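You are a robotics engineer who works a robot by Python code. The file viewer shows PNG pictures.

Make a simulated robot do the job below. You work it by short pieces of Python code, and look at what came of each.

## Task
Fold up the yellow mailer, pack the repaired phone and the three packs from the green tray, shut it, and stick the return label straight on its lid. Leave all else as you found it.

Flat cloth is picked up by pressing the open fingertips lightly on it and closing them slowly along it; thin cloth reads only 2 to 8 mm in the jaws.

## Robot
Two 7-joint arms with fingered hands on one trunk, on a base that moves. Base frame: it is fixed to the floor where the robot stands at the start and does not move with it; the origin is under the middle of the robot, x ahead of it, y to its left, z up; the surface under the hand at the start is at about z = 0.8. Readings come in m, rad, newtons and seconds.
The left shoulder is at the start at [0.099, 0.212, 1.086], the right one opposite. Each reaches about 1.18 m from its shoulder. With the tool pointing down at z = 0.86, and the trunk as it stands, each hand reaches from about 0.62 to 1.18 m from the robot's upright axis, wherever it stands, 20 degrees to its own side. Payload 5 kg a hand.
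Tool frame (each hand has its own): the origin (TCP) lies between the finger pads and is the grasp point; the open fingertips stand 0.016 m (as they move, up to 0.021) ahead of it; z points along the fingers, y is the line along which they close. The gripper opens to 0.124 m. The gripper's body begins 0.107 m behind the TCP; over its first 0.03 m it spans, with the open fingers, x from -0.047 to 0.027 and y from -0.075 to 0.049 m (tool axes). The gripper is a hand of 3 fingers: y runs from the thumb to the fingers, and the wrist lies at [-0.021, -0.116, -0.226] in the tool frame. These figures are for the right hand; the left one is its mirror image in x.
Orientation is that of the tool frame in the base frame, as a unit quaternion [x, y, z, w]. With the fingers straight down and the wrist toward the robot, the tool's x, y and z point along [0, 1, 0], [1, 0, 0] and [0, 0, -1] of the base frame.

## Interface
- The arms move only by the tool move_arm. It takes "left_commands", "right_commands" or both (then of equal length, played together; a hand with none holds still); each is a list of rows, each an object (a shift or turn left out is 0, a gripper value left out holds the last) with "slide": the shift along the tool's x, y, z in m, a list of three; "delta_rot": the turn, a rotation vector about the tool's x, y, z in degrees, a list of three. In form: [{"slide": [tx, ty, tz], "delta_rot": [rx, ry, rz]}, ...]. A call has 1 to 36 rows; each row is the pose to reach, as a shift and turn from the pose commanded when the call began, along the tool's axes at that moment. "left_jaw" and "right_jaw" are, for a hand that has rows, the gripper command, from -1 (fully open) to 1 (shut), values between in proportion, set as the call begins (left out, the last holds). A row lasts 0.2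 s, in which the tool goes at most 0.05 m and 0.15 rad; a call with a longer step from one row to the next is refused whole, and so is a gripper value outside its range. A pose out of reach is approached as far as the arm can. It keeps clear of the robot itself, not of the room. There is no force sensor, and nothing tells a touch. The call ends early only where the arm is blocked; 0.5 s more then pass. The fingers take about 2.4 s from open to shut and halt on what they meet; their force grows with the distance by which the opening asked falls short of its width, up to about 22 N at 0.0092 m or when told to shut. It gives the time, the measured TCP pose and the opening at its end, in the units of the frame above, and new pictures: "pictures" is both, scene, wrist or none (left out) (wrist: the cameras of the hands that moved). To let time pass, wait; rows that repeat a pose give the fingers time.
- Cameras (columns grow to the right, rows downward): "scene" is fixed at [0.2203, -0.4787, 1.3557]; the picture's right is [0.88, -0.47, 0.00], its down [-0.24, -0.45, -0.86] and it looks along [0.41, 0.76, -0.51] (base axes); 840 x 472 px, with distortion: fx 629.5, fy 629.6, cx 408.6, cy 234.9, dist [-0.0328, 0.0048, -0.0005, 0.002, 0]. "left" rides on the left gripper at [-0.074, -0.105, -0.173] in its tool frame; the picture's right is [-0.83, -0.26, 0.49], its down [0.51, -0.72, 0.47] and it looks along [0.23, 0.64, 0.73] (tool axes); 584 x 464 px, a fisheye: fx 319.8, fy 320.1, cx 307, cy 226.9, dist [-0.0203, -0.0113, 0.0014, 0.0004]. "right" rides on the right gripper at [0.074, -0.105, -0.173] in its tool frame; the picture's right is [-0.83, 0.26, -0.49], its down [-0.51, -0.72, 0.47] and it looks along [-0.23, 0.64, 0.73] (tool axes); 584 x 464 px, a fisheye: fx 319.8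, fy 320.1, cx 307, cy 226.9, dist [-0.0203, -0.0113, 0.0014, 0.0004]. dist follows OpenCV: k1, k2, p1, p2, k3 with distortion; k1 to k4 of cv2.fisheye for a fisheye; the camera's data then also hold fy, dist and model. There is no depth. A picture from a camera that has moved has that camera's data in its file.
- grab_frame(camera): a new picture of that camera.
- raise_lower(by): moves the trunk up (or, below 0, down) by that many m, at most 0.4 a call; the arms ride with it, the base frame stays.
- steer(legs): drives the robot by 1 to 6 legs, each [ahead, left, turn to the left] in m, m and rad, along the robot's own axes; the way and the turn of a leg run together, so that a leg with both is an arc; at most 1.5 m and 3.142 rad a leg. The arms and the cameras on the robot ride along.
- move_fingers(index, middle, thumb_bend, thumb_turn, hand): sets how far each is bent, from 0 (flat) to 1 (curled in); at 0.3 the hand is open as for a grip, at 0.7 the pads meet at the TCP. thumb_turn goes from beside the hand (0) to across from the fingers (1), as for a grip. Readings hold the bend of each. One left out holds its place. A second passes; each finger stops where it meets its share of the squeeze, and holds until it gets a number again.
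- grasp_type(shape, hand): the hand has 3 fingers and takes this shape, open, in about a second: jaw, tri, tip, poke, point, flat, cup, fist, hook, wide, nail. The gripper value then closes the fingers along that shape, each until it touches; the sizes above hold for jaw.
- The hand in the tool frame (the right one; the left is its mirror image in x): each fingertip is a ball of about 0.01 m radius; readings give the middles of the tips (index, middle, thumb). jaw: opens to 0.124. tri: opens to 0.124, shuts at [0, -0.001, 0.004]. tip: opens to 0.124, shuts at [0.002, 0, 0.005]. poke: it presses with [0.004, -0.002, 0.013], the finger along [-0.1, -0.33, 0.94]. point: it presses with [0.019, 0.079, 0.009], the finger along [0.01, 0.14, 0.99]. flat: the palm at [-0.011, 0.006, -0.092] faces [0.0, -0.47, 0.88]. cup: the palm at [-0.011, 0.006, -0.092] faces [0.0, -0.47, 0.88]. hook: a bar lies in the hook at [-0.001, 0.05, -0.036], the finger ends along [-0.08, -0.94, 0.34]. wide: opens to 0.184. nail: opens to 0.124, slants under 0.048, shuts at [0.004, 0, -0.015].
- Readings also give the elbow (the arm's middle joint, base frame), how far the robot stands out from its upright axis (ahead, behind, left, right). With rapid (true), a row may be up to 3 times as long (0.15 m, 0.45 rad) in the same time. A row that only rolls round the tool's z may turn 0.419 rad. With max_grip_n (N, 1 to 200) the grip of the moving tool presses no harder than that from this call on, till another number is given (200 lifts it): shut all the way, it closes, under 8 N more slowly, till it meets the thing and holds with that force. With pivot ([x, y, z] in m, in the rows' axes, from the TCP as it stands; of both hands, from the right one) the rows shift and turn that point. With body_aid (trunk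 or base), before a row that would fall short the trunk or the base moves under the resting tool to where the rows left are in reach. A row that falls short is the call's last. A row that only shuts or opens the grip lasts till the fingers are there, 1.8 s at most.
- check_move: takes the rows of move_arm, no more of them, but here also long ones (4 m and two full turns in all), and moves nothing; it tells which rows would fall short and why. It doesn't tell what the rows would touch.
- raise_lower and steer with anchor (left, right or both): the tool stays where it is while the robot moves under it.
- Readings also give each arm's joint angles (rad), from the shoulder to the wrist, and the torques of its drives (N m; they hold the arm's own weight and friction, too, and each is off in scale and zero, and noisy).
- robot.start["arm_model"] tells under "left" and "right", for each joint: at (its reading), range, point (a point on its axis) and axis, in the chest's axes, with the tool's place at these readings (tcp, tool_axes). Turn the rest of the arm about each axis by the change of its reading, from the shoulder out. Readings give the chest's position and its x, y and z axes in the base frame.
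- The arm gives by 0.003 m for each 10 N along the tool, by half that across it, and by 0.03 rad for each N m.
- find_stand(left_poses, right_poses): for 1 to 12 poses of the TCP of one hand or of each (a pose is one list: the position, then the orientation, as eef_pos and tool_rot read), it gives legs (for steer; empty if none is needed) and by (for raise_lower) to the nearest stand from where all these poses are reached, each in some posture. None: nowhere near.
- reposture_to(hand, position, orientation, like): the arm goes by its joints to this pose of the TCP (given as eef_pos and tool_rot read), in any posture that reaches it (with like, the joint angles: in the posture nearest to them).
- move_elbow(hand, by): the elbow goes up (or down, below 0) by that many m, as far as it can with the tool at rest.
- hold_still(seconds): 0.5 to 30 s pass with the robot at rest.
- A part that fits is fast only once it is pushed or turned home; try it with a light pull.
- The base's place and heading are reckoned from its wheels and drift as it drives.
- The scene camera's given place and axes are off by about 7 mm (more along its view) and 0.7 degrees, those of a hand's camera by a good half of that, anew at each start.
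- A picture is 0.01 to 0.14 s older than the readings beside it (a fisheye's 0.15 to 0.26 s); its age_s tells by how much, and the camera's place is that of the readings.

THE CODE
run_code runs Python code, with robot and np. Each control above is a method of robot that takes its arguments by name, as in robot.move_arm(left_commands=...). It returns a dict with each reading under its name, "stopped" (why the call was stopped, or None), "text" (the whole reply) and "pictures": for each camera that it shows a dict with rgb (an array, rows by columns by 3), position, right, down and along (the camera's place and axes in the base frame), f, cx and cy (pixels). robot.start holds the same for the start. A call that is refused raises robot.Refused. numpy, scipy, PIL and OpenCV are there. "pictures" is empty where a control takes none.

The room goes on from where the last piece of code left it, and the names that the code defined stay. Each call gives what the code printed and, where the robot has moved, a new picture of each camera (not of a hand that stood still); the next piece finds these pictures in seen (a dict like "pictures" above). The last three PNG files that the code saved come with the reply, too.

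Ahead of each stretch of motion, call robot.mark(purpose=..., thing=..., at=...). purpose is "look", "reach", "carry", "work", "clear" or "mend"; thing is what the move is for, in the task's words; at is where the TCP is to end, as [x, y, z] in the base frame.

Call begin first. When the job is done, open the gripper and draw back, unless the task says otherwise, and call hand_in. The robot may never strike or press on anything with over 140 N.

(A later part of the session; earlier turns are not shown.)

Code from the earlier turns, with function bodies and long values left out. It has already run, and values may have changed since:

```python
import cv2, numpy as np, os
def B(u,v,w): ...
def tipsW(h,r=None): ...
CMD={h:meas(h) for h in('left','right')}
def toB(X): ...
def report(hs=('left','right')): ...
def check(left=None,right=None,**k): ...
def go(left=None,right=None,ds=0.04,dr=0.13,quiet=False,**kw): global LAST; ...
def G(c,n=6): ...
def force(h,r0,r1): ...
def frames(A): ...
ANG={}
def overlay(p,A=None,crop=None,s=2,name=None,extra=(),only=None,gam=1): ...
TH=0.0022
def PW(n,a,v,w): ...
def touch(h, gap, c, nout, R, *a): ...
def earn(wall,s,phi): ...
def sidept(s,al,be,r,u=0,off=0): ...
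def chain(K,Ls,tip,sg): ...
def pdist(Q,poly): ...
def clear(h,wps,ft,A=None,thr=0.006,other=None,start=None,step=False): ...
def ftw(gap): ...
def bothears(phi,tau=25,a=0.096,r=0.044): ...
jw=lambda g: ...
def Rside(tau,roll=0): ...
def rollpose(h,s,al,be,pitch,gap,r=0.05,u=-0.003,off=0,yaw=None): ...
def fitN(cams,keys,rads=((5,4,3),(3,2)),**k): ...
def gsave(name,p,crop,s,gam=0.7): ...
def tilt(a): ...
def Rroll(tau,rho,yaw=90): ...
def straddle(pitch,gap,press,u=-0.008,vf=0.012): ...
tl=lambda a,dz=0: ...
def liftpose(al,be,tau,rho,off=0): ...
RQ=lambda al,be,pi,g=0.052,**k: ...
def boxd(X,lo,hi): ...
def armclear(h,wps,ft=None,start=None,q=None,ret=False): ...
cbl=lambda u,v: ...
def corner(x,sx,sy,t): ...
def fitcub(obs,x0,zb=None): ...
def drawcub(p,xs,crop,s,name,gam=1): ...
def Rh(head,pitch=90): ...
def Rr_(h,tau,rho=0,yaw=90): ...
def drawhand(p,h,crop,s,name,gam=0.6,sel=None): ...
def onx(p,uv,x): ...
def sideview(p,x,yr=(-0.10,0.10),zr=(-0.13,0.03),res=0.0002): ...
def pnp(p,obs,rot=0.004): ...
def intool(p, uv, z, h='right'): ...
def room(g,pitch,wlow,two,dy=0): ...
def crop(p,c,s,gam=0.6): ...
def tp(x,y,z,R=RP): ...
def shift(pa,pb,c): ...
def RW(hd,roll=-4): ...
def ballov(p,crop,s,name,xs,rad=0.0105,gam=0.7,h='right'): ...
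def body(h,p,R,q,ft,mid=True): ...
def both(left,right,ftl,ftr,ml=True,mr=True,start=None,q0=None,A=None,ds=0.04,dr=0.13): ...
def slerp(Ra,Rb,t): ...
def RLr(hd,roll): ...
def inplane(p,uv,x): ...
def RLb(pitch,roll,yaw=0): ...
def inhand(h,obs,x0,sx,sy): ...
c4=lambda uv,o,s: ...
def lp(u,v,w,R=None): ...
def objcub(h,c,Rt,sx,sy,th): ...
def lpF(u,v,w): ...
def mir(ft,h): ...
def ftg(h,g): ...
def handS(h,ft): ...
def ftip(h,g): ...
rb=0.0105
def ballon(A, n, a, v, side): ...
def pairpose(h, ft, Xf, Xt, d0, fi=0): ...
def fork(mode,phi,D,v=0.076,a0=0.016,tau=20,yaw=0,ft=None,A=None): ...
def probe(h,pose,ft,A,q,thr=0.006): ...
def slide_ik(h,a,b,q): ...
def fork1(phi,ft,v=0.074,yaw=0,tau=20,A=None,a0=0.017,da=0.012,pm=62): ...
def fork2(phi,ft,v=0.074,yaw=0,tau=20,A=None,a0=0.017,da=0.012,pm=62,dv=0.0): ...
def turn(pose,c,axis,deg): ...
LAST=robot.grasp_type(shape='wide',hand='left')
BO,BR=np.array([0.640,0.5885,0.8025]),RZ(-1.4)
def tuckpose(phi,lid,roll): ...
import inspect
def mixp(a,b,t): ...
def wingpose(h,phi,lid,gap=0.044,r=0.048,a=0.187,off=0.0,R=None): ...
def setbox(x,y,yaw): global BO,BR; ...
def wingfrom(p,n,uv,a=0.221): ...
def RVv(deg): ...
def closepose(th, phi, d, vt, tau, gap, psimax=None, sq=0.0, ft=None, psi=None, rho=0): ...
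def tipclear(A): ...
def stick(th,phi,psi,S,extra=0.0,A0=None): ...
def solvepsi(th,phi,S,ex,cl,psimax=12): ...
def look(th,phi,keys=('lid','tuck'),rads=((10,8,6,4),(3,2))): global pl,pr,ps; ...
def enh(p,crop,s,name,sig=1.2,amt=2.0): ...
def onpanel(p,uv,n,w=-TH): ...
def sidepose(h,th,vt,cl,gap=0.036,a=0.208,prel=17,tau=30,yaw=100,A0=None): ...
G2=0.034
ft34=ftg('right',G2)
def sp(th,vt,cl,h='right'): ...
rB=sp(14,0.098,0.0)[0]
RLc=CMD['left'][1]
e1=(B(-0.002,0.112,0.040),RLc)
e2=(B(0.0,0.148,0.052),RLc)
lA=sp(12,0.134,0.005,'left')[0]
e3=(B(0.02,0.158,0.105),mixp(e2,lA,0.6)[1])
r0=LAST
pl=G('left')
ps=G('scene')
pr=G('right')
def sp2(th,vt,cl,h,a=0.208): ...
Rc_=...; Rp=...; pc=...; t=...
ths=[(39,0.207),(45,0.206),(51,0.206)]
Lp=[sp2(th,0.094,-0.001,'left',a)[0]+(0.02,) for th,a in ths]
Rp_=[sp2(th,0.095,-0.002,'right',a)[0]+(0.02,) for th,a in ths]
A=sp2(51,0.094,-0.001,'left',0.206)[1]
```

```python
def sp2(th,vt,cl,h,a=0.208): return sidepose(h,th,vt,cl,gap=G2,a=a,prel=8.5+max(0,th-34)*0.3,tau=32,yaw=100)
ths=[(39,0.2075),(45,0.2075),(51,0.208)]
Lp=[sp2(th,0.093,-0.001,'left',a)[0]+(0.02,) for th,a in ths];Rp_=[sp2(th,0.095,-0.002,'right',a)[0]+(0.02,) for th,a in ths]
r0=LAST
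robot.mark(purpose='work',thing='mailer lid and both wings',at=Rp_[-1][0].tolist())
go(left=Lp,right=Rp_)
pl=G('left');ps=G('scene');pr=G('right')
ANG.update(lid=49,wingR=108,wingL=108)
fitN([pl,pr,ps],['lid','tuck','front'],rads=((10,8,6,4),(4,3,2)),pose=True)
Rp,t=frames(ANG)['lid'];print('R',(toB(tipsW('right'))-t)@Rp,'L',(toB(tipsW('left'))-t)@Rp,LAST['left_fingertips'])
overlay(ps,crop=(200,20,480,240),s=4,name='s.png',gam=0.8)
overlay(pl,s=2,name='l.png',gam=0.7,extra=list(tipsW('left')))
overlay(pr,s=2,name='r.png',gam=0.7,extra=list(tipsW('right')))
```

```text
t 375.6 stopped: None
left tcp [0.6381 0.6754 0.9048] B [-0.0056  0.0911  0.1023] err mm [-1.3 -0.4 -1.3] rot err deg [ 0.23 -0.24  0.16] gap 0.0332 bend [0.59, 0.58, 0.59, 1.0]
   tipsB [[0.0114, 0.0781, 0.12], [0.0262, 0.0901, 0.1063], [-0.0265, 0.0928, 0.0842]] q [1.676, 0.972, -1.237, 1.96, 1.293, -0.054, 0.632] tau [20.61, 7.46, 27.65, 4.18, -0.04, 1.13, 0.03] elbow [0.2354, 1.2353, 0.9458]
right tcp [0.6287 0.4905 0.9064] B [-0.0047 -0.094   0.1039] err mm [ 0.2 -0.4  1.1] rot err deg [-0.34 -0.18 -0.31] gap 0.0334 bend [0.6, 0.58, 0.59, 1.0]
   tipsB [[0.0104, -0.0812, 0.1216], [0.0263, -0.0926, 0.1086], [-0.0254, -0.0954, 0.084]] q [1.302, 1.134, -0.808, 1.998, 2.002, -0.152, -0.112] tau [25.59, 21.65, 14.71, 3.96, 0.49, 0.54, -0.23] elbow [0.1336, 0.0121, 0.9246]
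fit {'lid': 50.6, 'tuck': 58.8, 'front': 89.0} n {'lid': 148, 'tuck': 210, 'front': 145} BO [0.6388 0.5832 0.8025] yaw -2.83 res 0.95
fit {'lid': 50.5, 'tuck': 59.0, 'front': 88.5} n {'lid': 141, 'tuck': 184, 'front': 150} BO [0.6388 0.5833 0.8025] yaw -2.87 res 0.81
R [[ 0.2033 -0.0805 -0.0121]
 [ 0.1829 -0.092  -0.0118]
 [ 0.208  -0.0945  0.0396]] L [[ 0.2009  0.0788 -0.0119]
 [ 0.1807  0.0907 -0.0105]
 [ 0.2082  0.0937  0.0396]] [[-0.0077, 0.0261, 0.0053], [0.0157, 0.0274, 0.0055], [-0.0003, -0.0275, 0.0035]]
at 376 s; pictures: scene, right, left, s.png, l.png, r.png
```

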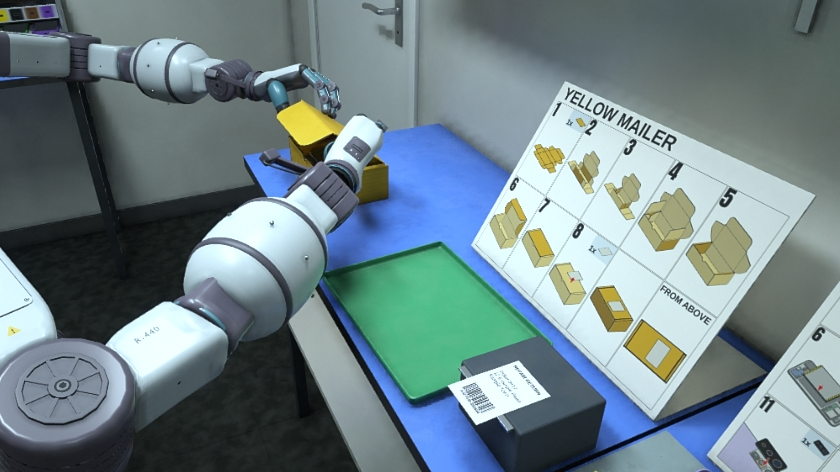

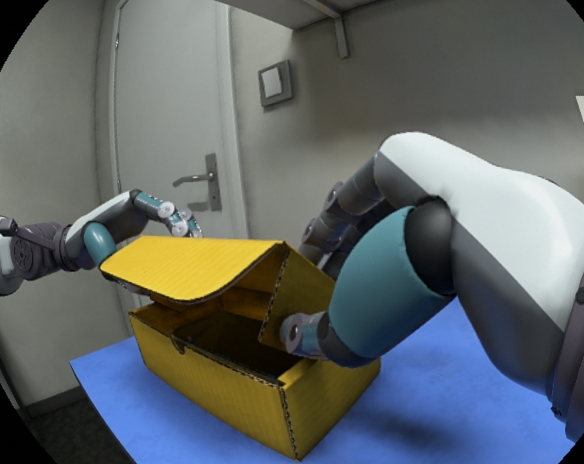

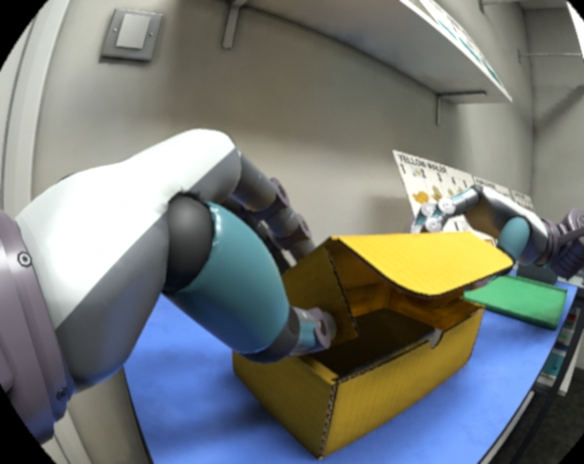

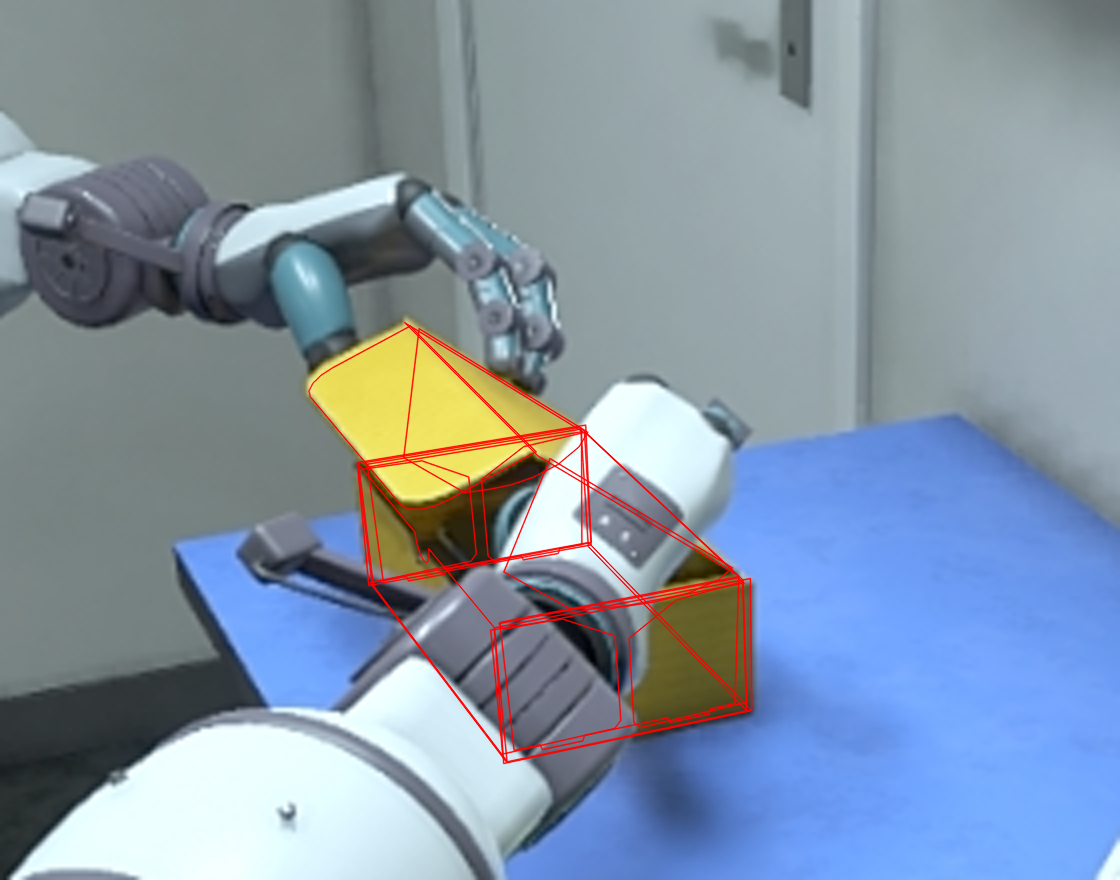

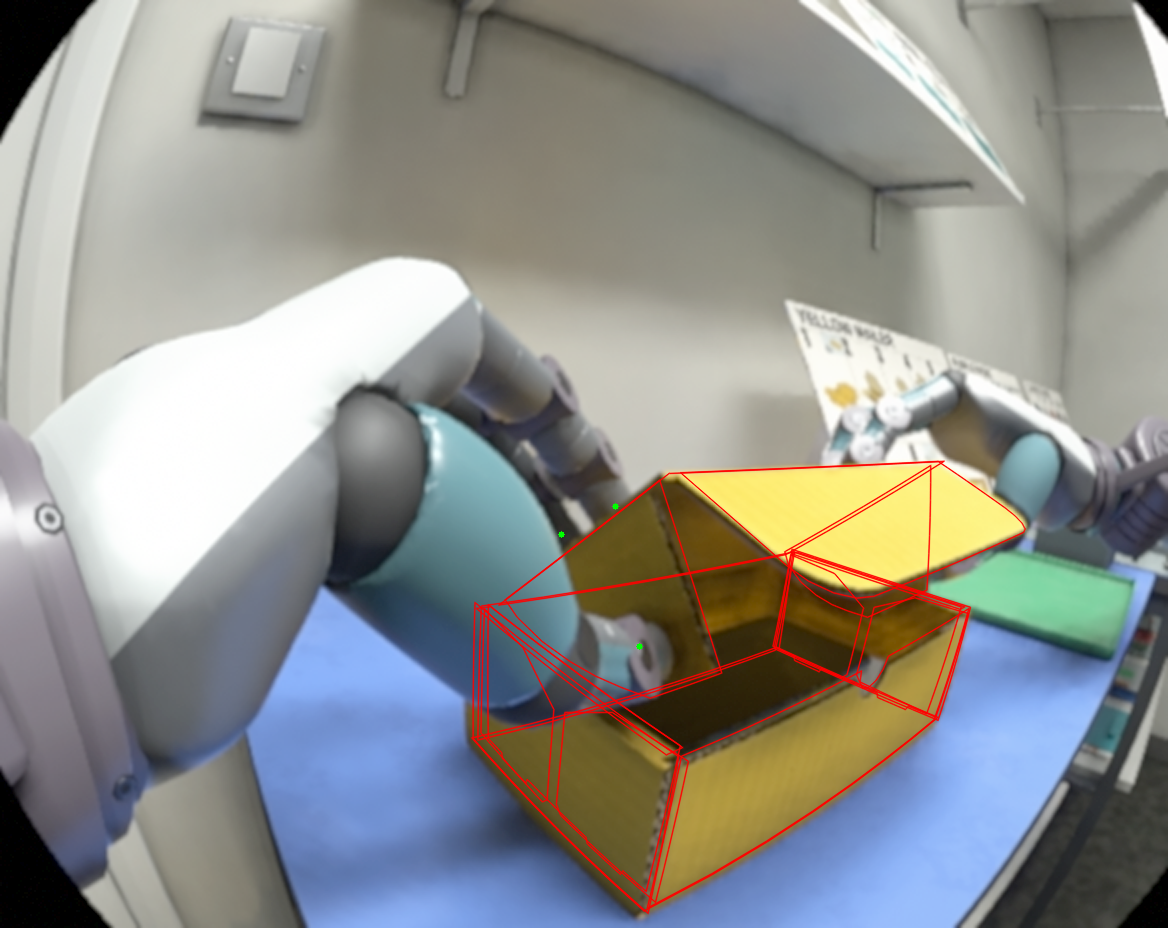

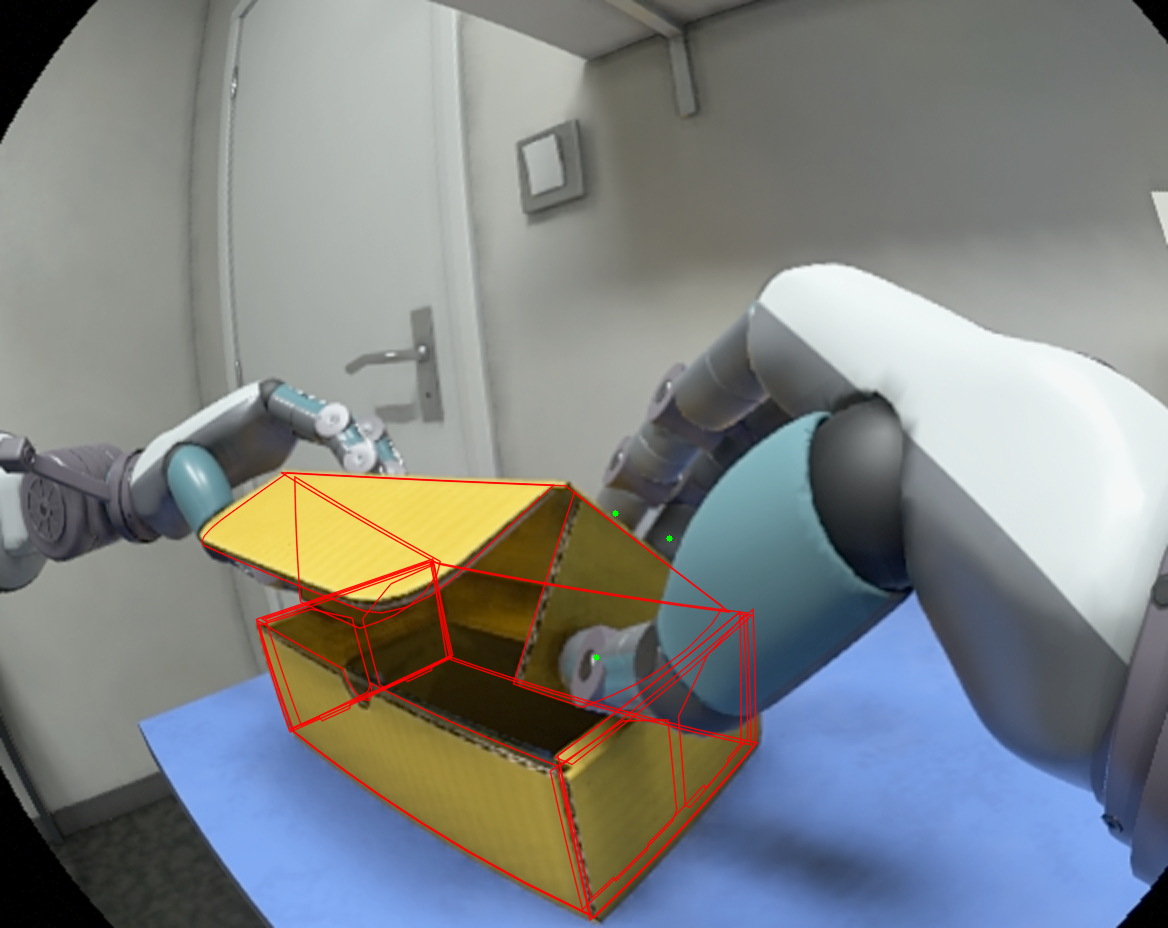

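```python
GAP=0.043;ftN=ftg('right',GAP);TH0=ANG['lid'];ANG['front']=87.5
S2=dict(th=TH0,phi=59,psi=-32.0,loc=np.array([0.25+0.050,0,-TH-rb]),R=RVv(-32)@Rr_('right',50))
for phi,ex,cl in[(59,0,0.002),(70,0.0008,0.002),(82,0.0016,0.002),(94,0.0024,0.001),(100,0.003,0),(106,0.0032,-0.001)]:
    psi=solvepsi(TH0,phi,S2,ex,cl,-10);w,A,s=stick(TH0,phi,psi,S2,ex);print(phi,psi,toB(w[0]).round(4),s,tipclear(A))
hA=stick(TH0,59,-32,S2,-0.010)[0]
p0,R0=CMD['right'];nl=BR@np.array([np.cos(np.radians(51)),0,np.sin(np.radians(51))])
f1=(p0+0.002*nl+BR@np.array([0,-0.012,0.001]),R0);f2=(p0+0.004*nl+BR@np.array([0,-0.040,0.008]),R0)
f3=(B(-0.034,-0.128,0.148),mixp(f2,hA,0.5)[1]);f4=(hA[0]+BR@np.array([-0.002,-0.075,0.012]),mixp(f2,hA,0.9)[1])
print(toB(hA[0]))
A=dict(ANG);A['wingR']=87
e,qq=both(None,[f1,f2],np.array(LAST['left_fingertips']),ft34,A=A,ds=0.012)
e,qq=both(None,[f3,f4,hA],np.array(LAST['left_fingertips']),ftN,A=A,ds=0.012,start=e,q0=qq)
```

```text
59 -22.0 [-0.0548 -0.0026  0.1506] d 0.0482 af [-0.008  0.006] clear [0.0098 0.002 ] (np.float64(-26.3), np.float64(55.1))
70 -31.5 [-0.0549 -0.0026  0.1453] d 0.0479 af [-0.01   0.005] clear [0.0074 0.002 ] (np.float64(-21.8), np.float64(44.1))
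82 -40.0 [-0.0526 -0.0026  0.1393] d 0.0473 af [-0.009  0.007] clear [0.0052 0.002 ] (np.float64(-14.5), np.float64(33.4))
94 -37.0 [-0.0431 -0.0026  0.1319] d 0.0445 af [0.005 0.02 ] clear [0.005  0.0011] (np.float64(-5.2), np.float64(24.4))
100 -31.5 [-0.0362 -0.0026  0.1279] d 0.0424 af [0.016 0.031] clear [0.0055 0.0001] (np.float64(0.1), np.float64(20.7))
106 -26.5 [-0.03   -0.0026  0.1247] d 0.0404 af [0.025 0.04 ] clear [ 0.0059 -0.0008] (np.float64(5.8), np.float64(17.5))
[-0.063  -0.0026  0.164 ]
{'left': 1, 'right': 5} {'l-front': (22, 'thumb2', 0), 'l-lid': (-1, 'middletip', 0), 'l-earFL': (11, 'thumbtip', 0), 'l-wingL': (-1, 'thumbtip', 0), 'l-outL': (9, 'thumbtip', 0), 'l-stripL': (8, 'thumbtip', 0), 'l-inL': (8, 'thumbtip', 0), 'r-front': (24, 'thumb2', 0), 'r-lid': (-1, 'middletip', 0), 'r-earFR': (11, 'thumbtip', 0), 'r-wingR': (-10, 'thumbtip', 0), 'r-outR': (8, 'thumbtip', 1), 'r-stripR': (6, 'thumbtip', 0), 'r-inR': (6, 'thumbtip', 0)} margins {'left': np.float64(0.56), 'right': np.float64(0.52)} {'left': [1.71, 0.98, -1.27, 1.95, 1.32, -0.04, 0.63], 'right': [1.17, 1.13, -0.61, 1.97, 2.13, -0.27, -0.24]}
{'left': 1, 'right': 17} {'l-front': (22, 'thumb2', 0), 'l-lid': (-1, 'middletip', 0), 'l-earFL': (11, 'thumbtip', 0), 'l-wingL': (-1, 'thumbtip', 0), 'l-outL': (9, 'thumbtip', 0), 'l-stripL': (8, 'thumbtip', 0), 'l-inL': (8, 'thumbtip', 0), 'r-lid': (15, 'middletip', 16), 'r-tuck': (6, 'thumbtip', 6), 'r-wingR': (23, 'thumbtip', 1)} margins {'left': np.float64(0.56), 'right': np.float64(-0.01)} {'left': [1.71, 0.98, -1.27, 1.95, 1.32, -0.04, 0.63], 'right': [2.94, 0.83, -2.57, 2.37, 2.86, 0.81, -0.32]}
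at 376 s; pictures: none, as the robot has not moved
```

```python
GAP=0.049;ftN=ftg('right',GAP)
S2=dict(th=TH0,phi=59,psi=-20.0,loc=np.array([0.25+0.050,0,-TH-rb]),R=RVv(-20)@Rr_('right',52))
for phi,ex,cl in[(59,0,0.002),(70,0.0008,0.002),(82,0.0016,0.002),(94,0.0024,0.001),(100,0.003,0),(106,0.0032,-0.001)]:
    psi=solvepsi(TH0,phi,S2,ex,cl,0);w,A,s=stick(TH0,phi,psi,S2,ex);print(phi,psi,toB(w[0]).round(4),s,tipclear(A))
hA=stick(TH0,59,-18,S2,-0.010)[0]
f2=(p0+0.004*nl+BR@np.array([0,-0.040,0.010]),RVv(4)@R0)
f3=(B(-0.022,-0.132,0.150),RVv(-18)@Rr_('right',42,0,95));f4=(hA[0]+BR@np.array([0.0,-0.075,0.012]),RVv(-16)@Rr_('right',50,0,91))
A=dict(ANG);A['wingR']=87
e,qq=both(None,[f1,f2],np.array(LAST['left_fingertips']),ft34,A=A,ds=0.012)
e,qq=both(None,[f3,f4,hA],np.array(LAST['left_fingertips']),ftN,A=A,ds=0.012,start=e,q0=qq)
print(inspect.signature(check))
```

```text
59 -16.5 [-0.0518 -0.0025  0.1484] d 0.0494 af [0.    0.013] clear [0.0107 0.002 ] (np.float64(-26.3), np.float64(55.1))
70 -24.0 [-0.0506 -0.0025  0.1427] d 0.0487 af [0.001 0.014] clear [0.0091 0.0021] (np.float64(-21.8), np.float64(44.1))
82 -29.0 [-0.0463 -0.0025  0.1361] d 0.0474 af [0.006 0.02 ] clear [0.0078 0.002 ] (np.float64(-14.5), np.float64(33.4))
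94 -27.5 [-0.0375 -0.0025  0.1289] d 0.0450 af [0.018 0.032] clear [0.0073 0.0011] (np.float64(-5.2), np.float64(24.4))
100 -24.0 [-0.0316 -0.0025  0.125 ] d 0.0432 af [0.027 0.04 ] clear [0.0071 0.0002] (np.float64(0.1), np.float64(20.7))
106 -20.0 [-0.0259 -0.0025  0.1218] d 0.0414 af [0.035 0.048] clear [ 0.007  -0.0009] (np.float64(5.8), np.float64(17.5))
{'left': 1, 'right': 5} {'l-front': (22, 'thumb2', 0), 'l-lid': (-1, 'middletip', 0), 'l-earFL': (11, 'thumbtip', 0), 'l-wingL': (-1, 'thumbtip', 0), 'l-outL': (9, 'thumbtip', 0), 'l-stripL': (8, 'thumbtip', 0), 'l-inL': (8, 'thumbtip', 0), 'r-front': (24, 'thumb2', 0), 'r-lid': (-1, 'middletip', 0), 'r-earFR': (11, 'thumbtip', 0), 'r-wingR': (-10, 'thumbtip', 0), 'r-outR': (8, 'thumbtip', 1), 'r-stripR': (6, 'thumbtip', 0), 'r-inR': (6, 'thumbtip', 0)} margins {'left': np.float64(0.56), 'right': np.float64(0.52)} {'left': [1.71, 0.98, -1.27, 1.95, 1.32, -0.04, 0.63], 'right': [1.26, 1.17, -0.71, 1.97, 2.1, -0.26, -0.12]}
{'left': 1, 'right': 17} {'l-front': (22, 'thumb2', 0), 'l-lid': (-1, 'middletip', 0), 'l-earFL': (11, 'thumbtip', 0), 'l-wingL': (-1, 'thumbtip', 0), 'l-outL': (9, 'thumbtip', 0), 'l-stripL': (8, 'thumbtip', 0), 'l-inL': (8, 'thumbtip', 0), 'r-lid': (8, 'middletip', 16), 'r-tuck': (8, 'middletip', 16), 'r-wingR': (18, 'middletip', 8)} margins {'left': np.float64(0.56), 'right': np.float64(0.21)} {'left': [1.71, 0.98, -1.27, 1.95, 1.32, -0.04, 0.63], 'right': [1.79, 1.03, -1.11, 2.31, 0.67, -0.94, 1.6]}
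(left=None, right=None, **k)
at 376 s; pictures: none, as the robot has not moved
```

```python
print(check(right=[f1,f2,f3,f4,hA]))
robot.mark(purpose='reach',thing='mailer tuck flap',at=hA[0].tolist())
go(right=[f1+(0.012,),f2+(0.016,)],quiet=True)
go(right=[f3+(0.025,),f4+(0.025,),hA+(0.025,)],right_jaw=jw(GAP))
pl=G('left');ps=G('scene');pr=G('right')
ANG.update(wingR=87)
fitN([pl,pr,ps],['lid','tuck','front'],rads=((8,6,4),(4,3,2)),pose=True)
Rp,t=frames(ANG)['tuck'];print('thumb',(toB(tipsW('right')[2])-t)@Rp,LAST['right_fingertips'])
Rp,t=frames(ANG)['lid'];print('R',(toB(tipsW('right'))-t)@Rp,'L',(toB(tipsW('left'))-t)@Rp)
overlay(ps,crop=(200,20,480,240),s=4,name='s.png',gam=0.8)
overlay(pl,s=2,name='l.png',gam=0.7,extra=list(tipsW('right')))
overlay(pr,s=2,name='r.png',gam=0.7,extra=list(tipsW('right')))
```

```text
9 rows: every row is in reach
right fingertips at the last pose, as now bent (base frame): [[0.607, 0.593, 0.97], [0.612, 0.574, 0.957], [0.557, 0.588, 0.949]]
None
t 379.7 stopped: None
right tcp [0.5843 0.586  0.9611] B [-0.0546 -0.0001  0.1586] err mm [1.4 2.3 0.1] rot err deg [-0.01 -0.17 -0.14] gap 0.0474 bend [0.55, 0.55, 0.55, 1.0]
   tipsB [[-0.0222, 0.0105, 0.1701], [-0.0185, -0.0092, 0.1572], [-0.087, 0.0025, 0.1448]] q [1.655, 0.99, -0.96, 2.307, 0.67, -0.986, 1.522] tau [29.28, 12.54, 14.37, 1.42, -0.8, 1.05, -0.26] elbow [0.2332, 0.0549, 0.9562]
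fit {'lid': 49.4, 'tuck': 59.7, 'front': 87.6} n {'lid': 184, 'tuck': 157, 'front': 242} BO [0.6386 0.5839 0.8025] yaw -2.52 res 0.77
fit {'lid': 49.4, 'tuck': 59.8, 'front': 88.0} n {'lid': 185, 'tuck': 100, 'front': 225} BO [0.6386 0.5839 0.8025] yaw -2.55 res 0.60
thumb [ 0.3009  0.0024 -0.0208] [[0.0089, 0.0344, 0.0059], [-0.0149, 0.0339, 0.0044], [0.0001, -0.0351, 0.0039]]
R [[ 0.2588  0.0101 -0.0279]
 [ 0.2477 -0.0096 -0.0202]
 [ 0.2926  0.0024  0.033 ]] L [[ 0.1998  0.0779 -0.0103]
 [ 0.1802  0.0901 -0.0107]
 [ 0.2059  0.0937  0.0417]]
at 380 s; pictures: scene, right, s.png, l.png, r.png
```

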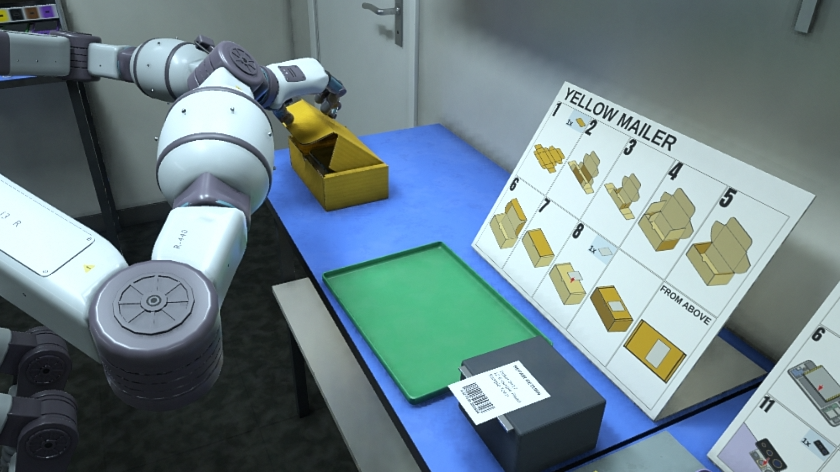

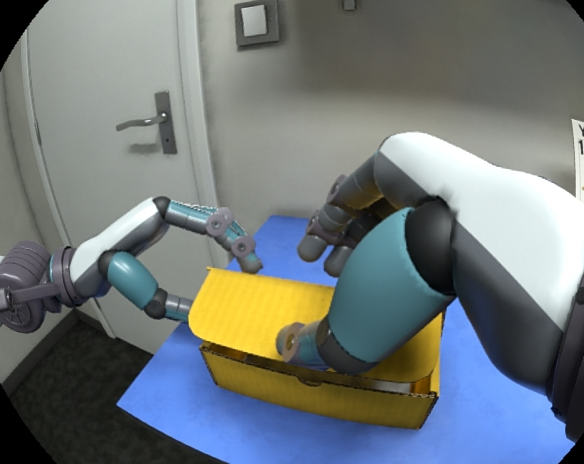

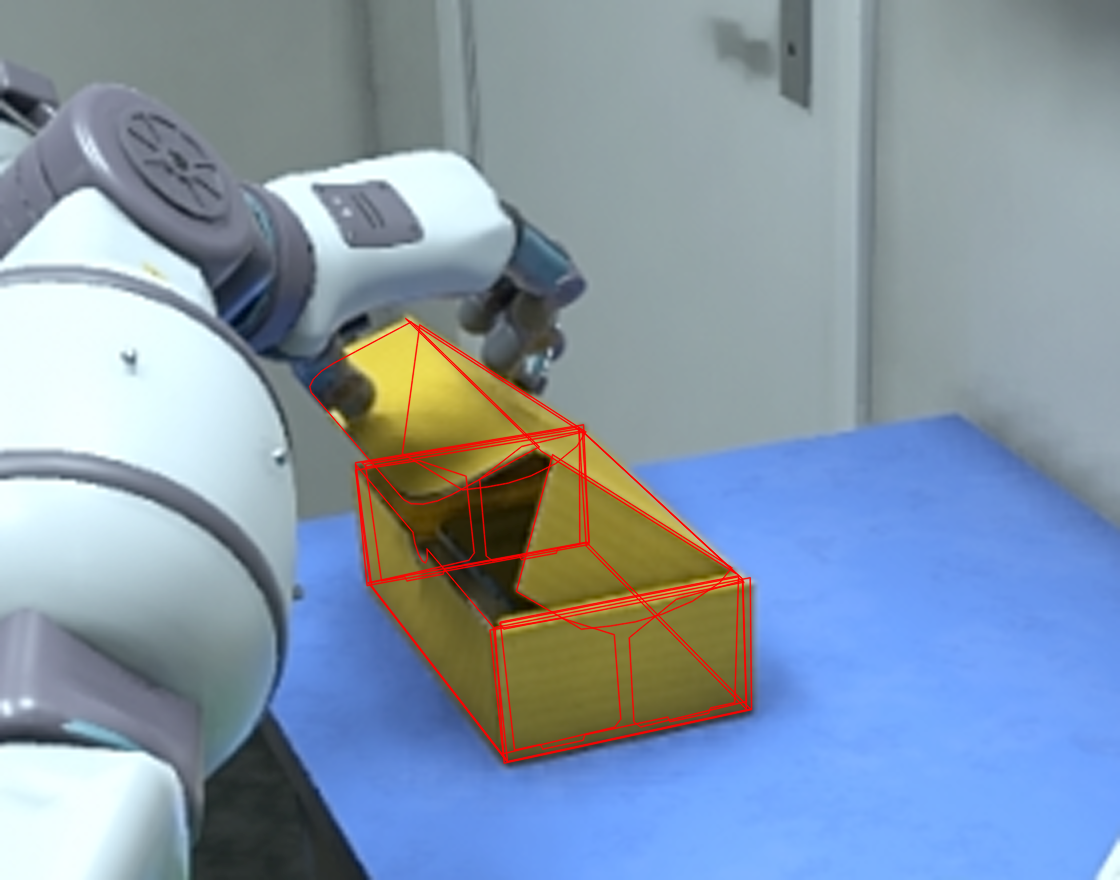

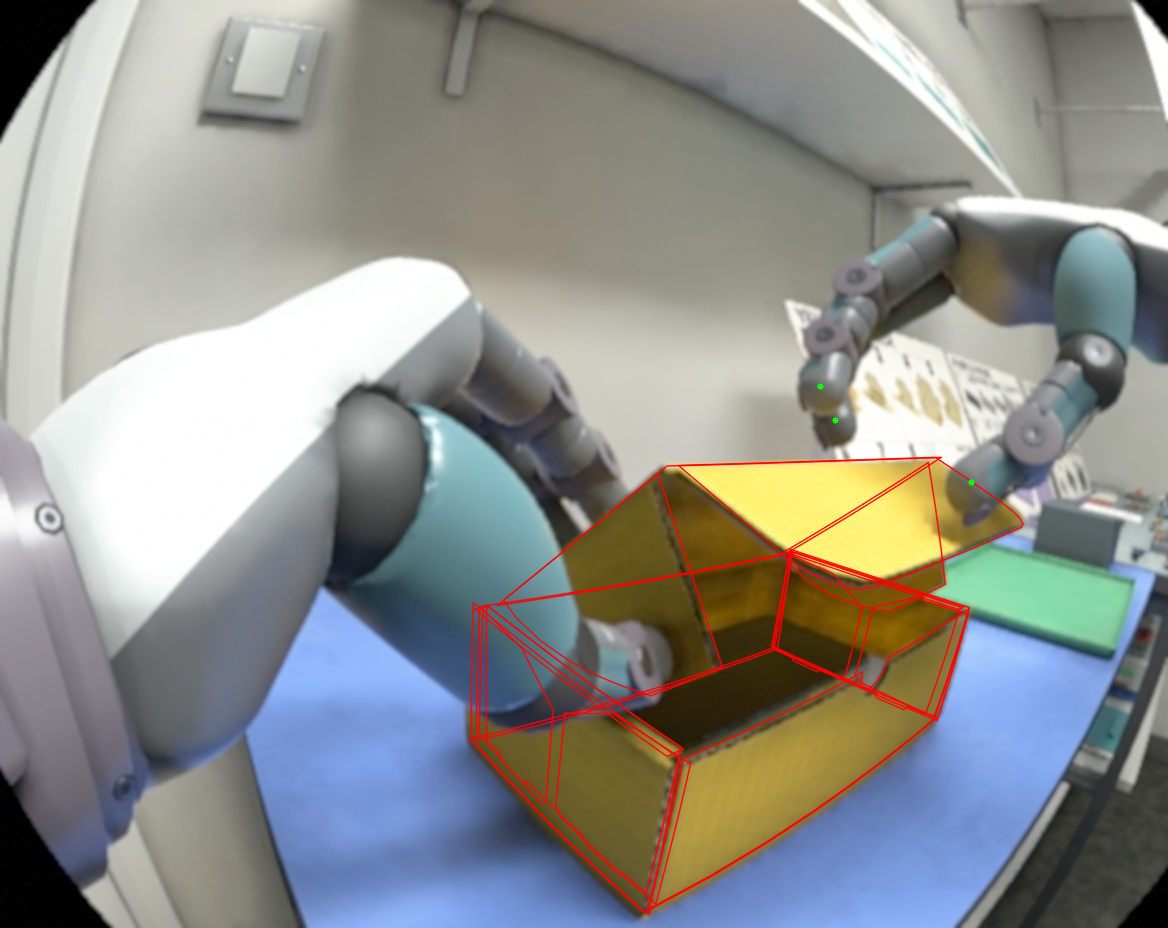

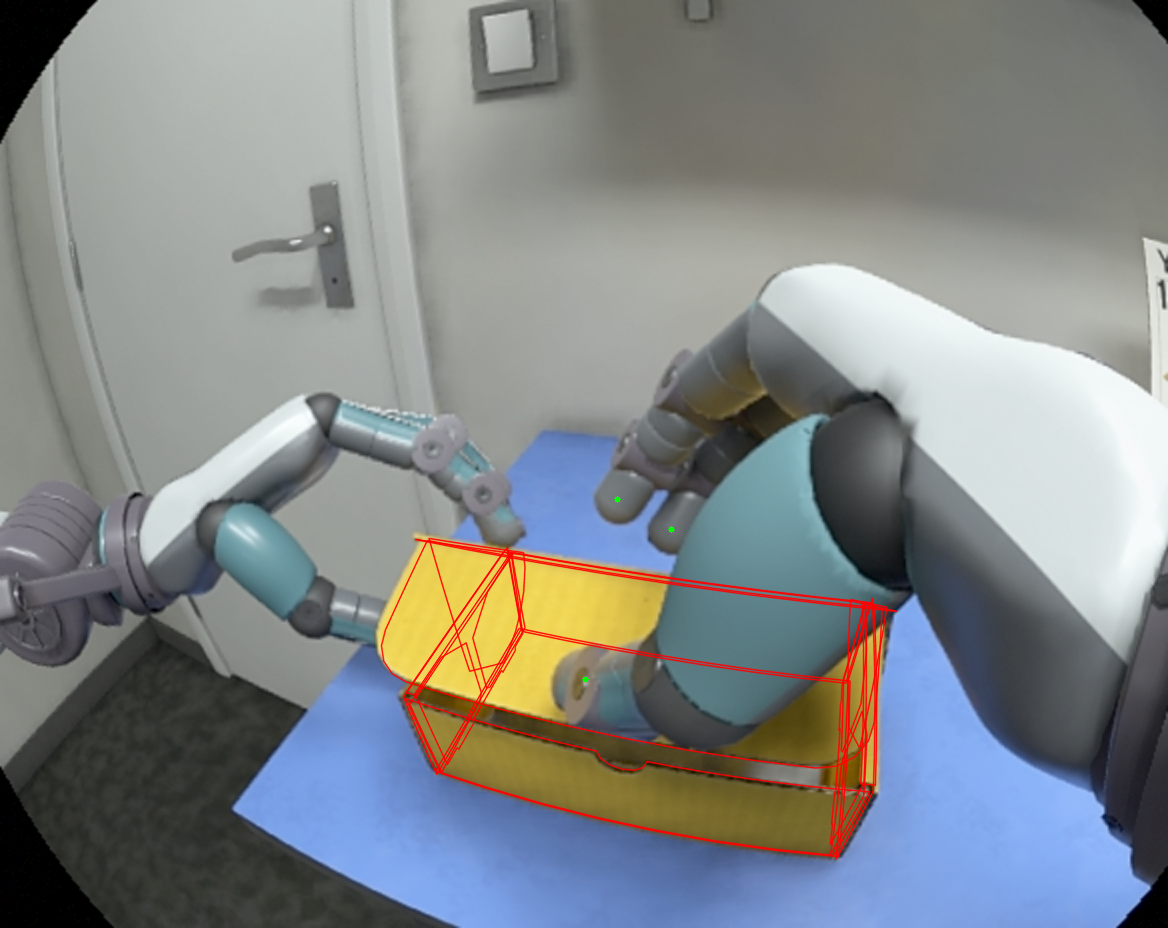

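```python
TH0=49.5;S2=dict(th=TH0,phi=59.8,psi=-18.0,loc=np.array([0.25+0.048,0,-TH-rb]),R=CMD['right'][1].copy())
path=[]
for phi,psi,ex in[(59.8,-18,0),(71,-23,0.0008),(82,-27,0.0016),(94,-26,0.0024),(101,-23,0.003),(107,-20,0.0034)]:
    w,A,s=stick(TH0,phi,psi,S2,ex);print(phi,psi,s);path.append(w+(0.011,))
r0=LAST
robot.mark(purpose='work',thing='mailer tuck flap',at=path[-1][0].tolist())
go(right=path)
def look(th,phi,keys=('lid','tuck','back'),rads=((8,6,4),(4,3,2))):
    global pl,ps,pr
    pl=G('left');ps=G('scene');pr=G('right')
    ANG.update(lid=th,tuck=phi)
    fitN([pl,pr,ps],list(keys),rads=rads,pose=True)
    Rp,t=frames(ANG)['tuck'];print('thumb',(toB(tipsW('right')[2])-t)@Rp,LAST['right_fingertips'])
    Rp,t=frames(ANG)['lid'];print('fingers',(toB(tipsW('right')[:2])-t)@Rp,'left',(toB(tipsW('left'))-t)@Rp,'tip',tipclear(ANG))
    overlay(ps,crop=(200,20,480,240),s=4,name='s.png',gam=0.8)
    overlay(pl,s=2,name='l.png',gam=0.7,extra=list(tipsW('right')))
    overlay(pr,s=2,name='r.png',gam=0.7,extra=list(tipsW('right')))
print(force('right',r0,LAST));look(50,103)
```

```text
59.8 -18 d 0.0480 af [-0.001  0.012] clear [0.0129 0.0048]
71 -23 d 0.0469 af [0.002 0.016] clear [0.0104 0.0034]
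82 -27 d 0.0456 af [0.007 0.021] clear [0.0093 0.0032]
94 -26 d 0.0432 af [0.018 0.032] clear [0.0089 0.0025]
101 -23 d 0.0414 af [0.027 0.04 ] clear [0.009 0.002]
107 -20 d 0.0397 af [0.035 0.048] clear [0.0093 0.0016]
t 381.5 stopped: None
right tcp [0.6151 0.582  0.928 ] B [-0.0234 -0.0029  0.1255] err mm [ 0.3 -0.3  0.6] rot err deg [-0.16 -0.09  0.12] gap 0.049 bend [0.55, 0.55, 0.54, 1.0]
   tipsB [[0.0087, 0.0076, 0.1381], [0.0128, -0.0121, 0.1253], [-0.0549, -0.0023, 0.1099]] q [1.621, 0.976, -0.995, 2.234, 0.593, -0.892, 1.496] tau [30.44, 12.68, 14.44, 1.04, -1.08, 0.66, -0.21] elbow [0.2314, 0.057, 0.9402]
[ 0.9 -0.8  0.4]
fit {'lid': 53.7, 'tuck': 92.4, 'back': 89.4} n {'lid': 144, 'tuck': 105, 'back': 101} BO [0.6431 0.5826 0.8025] yaw 0.83 res 0.86
fit {'lid': 52.6, 'tuck': 94.1, 'back': 90.2} n {'lid': 163, 'tuck': 98, 'back': 97} BO [0.6432 0.5826 0.8025] yaw 0.80 res 0.77
thumb [ 0.2891  0.0023 -0.0058] [[0.0089, 0.0344, 0.0059], [-0.0149, 0.0339, 0.0044], [-0.0019, -0.035, 0.0033]]
fingers [[ 0.218   0.0085 -0.023 ]
 [ 0.2079 -0.0114 -0.0146]] left [[ 0.2014  0.079  -0.0113]
 [ 0.1814  0.0894 -0.0112]
 [ 0.2084  0.0962  0.039 ]] tip (np.float64(-5.5), np.float64(21.6))
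at 381 s; pictures: scene, right, s.png, l.png, r.png
```

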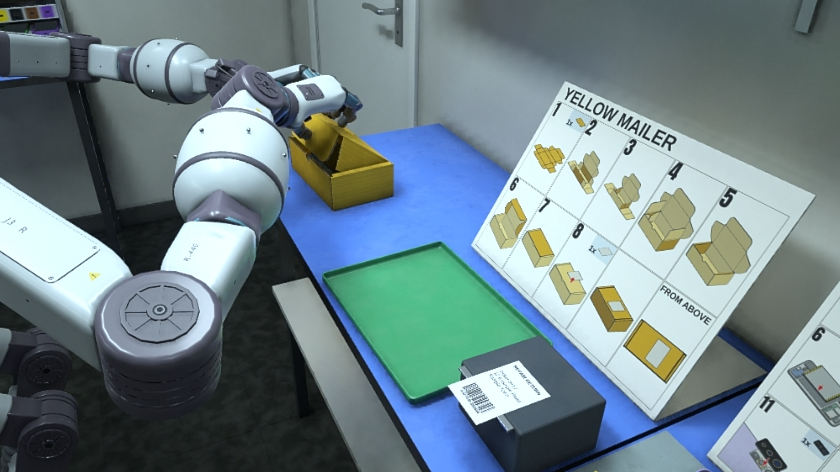

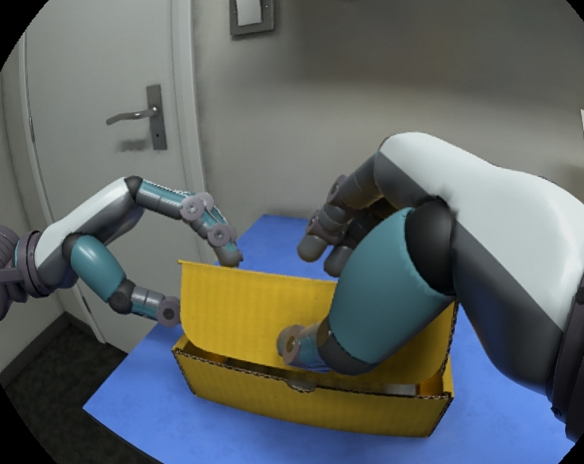

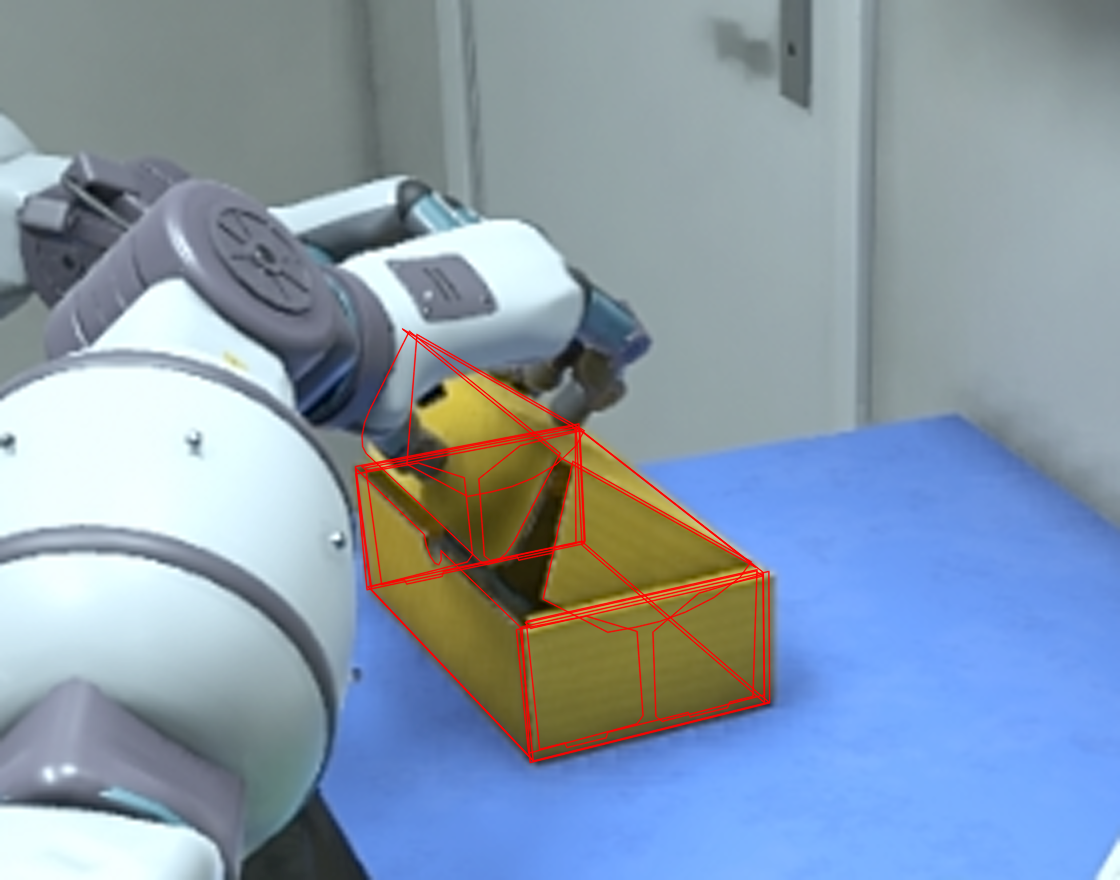

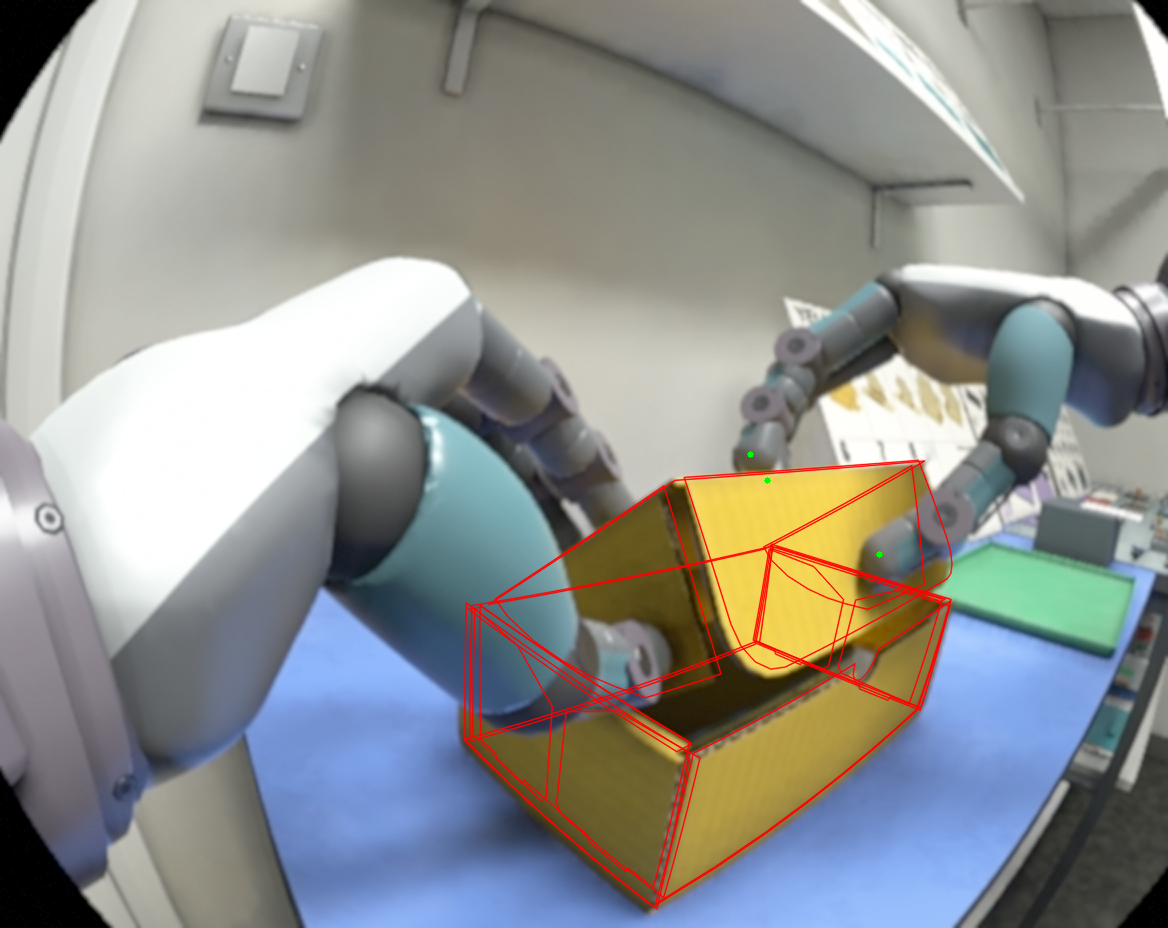

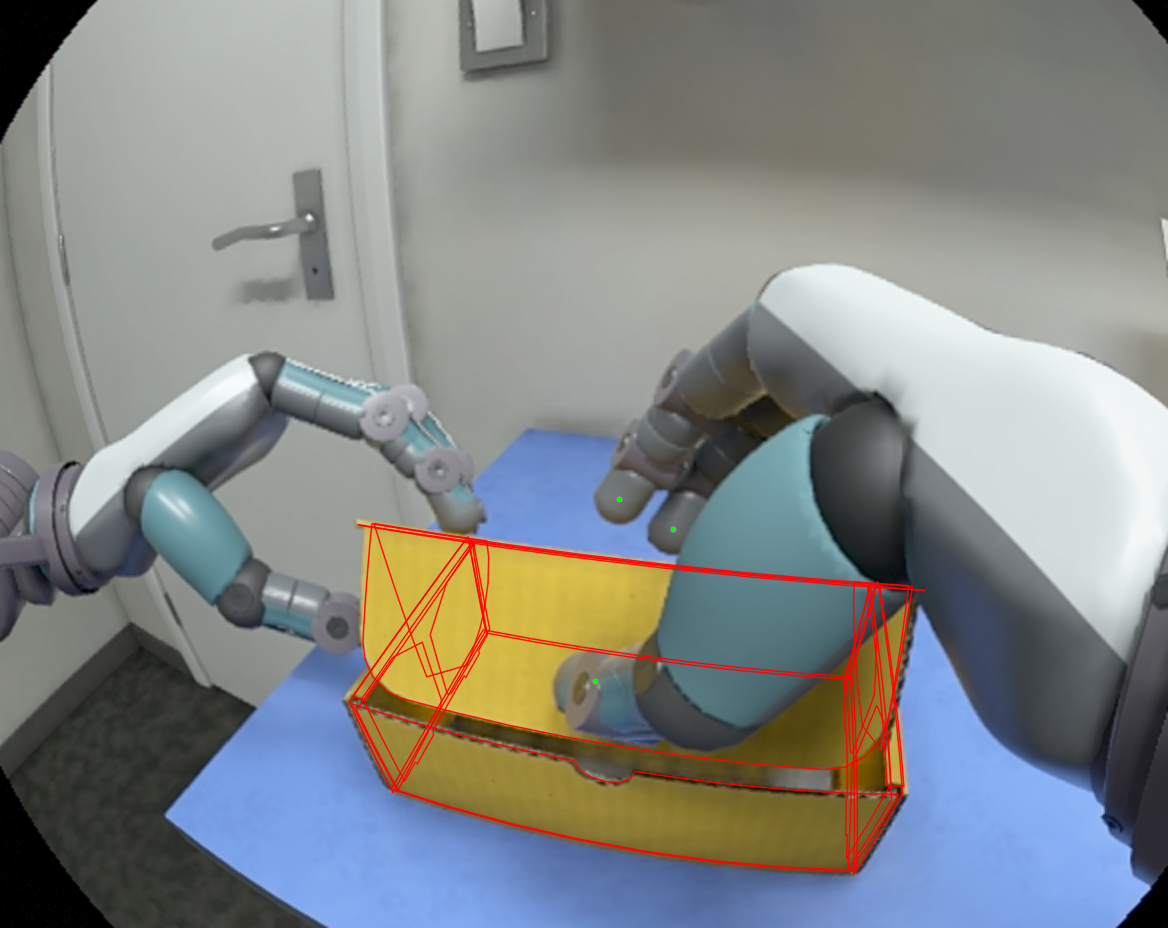

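```python
r0=LAST
robot.mark(purpose='work',thing='mailer tuck flap',at=CMD['right'][0].tolist())
go(right=[CMD['right']],right_jaw=jw(0.038))
look(54,103)
gsave('s.png',pl,(310,220,500,400),5)
```

```text
t 382.8 stopped: None
right tcp [0.615  0.5818 0.928 ] B [-0.0282 -0.0004  0.1255] err mm [ 0.2 -0.5  0.6] rot err deg [-0.15 -0.13  0.19] gap 0.0417 bend [0.58, 0.56, 0.57, 1.0]
   tipsB [[-0.0014, 0.0076, 0.1366], [0.0057, -0.011, 0.1237], [-0.0574, 0.0037, 0.111]] q [1.621, 0.976, -0.997, 2.234, 0.592, -0.892, 1.494] tau [30.45, 12.32, 15.0, 0.91, -0.98, 0.87, -0.15] elbow [0.2319, 0.0572, 0.9437]
fit {'lid': 55.3, 'tuck': 88.7, 'back': 87.7} n {'lid': 149, 'tuck': 120, 'back': 99} BO [0.6445 0.5825 0.8025] yaw 1.57 res 1.17
fit {'lid': 55.3, 'tuck': 88.7, 'back': 87.7} n {'lid': 140, 'tuck': 100, 'back': 93} BO [0.6445 0.5825 0.8025] yaw 1.61 res 0.90
thumb [ 0.2891  0.0046 -0.0047] [[0.0084, 0.0284, 0.0048], [-0.0151, 0.0317, 0.0054], [-0.0003, -0.0326, 0.0042]]
fingers [[ 0.2251  0.0077 -0.0162]
 [ 0.2119 -0.011  -0.01  ]] left [[ 0.2038  0.0784 -0.012 ]
 [ 0.1821  0.0901 -0.0102]
 [ 0.2114  0.097   0.039 ]] tip (np.float64(-7.3), np.float64(24.4))
at 383 s; pictures: scene, right, l.png, r.png, s.png
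```

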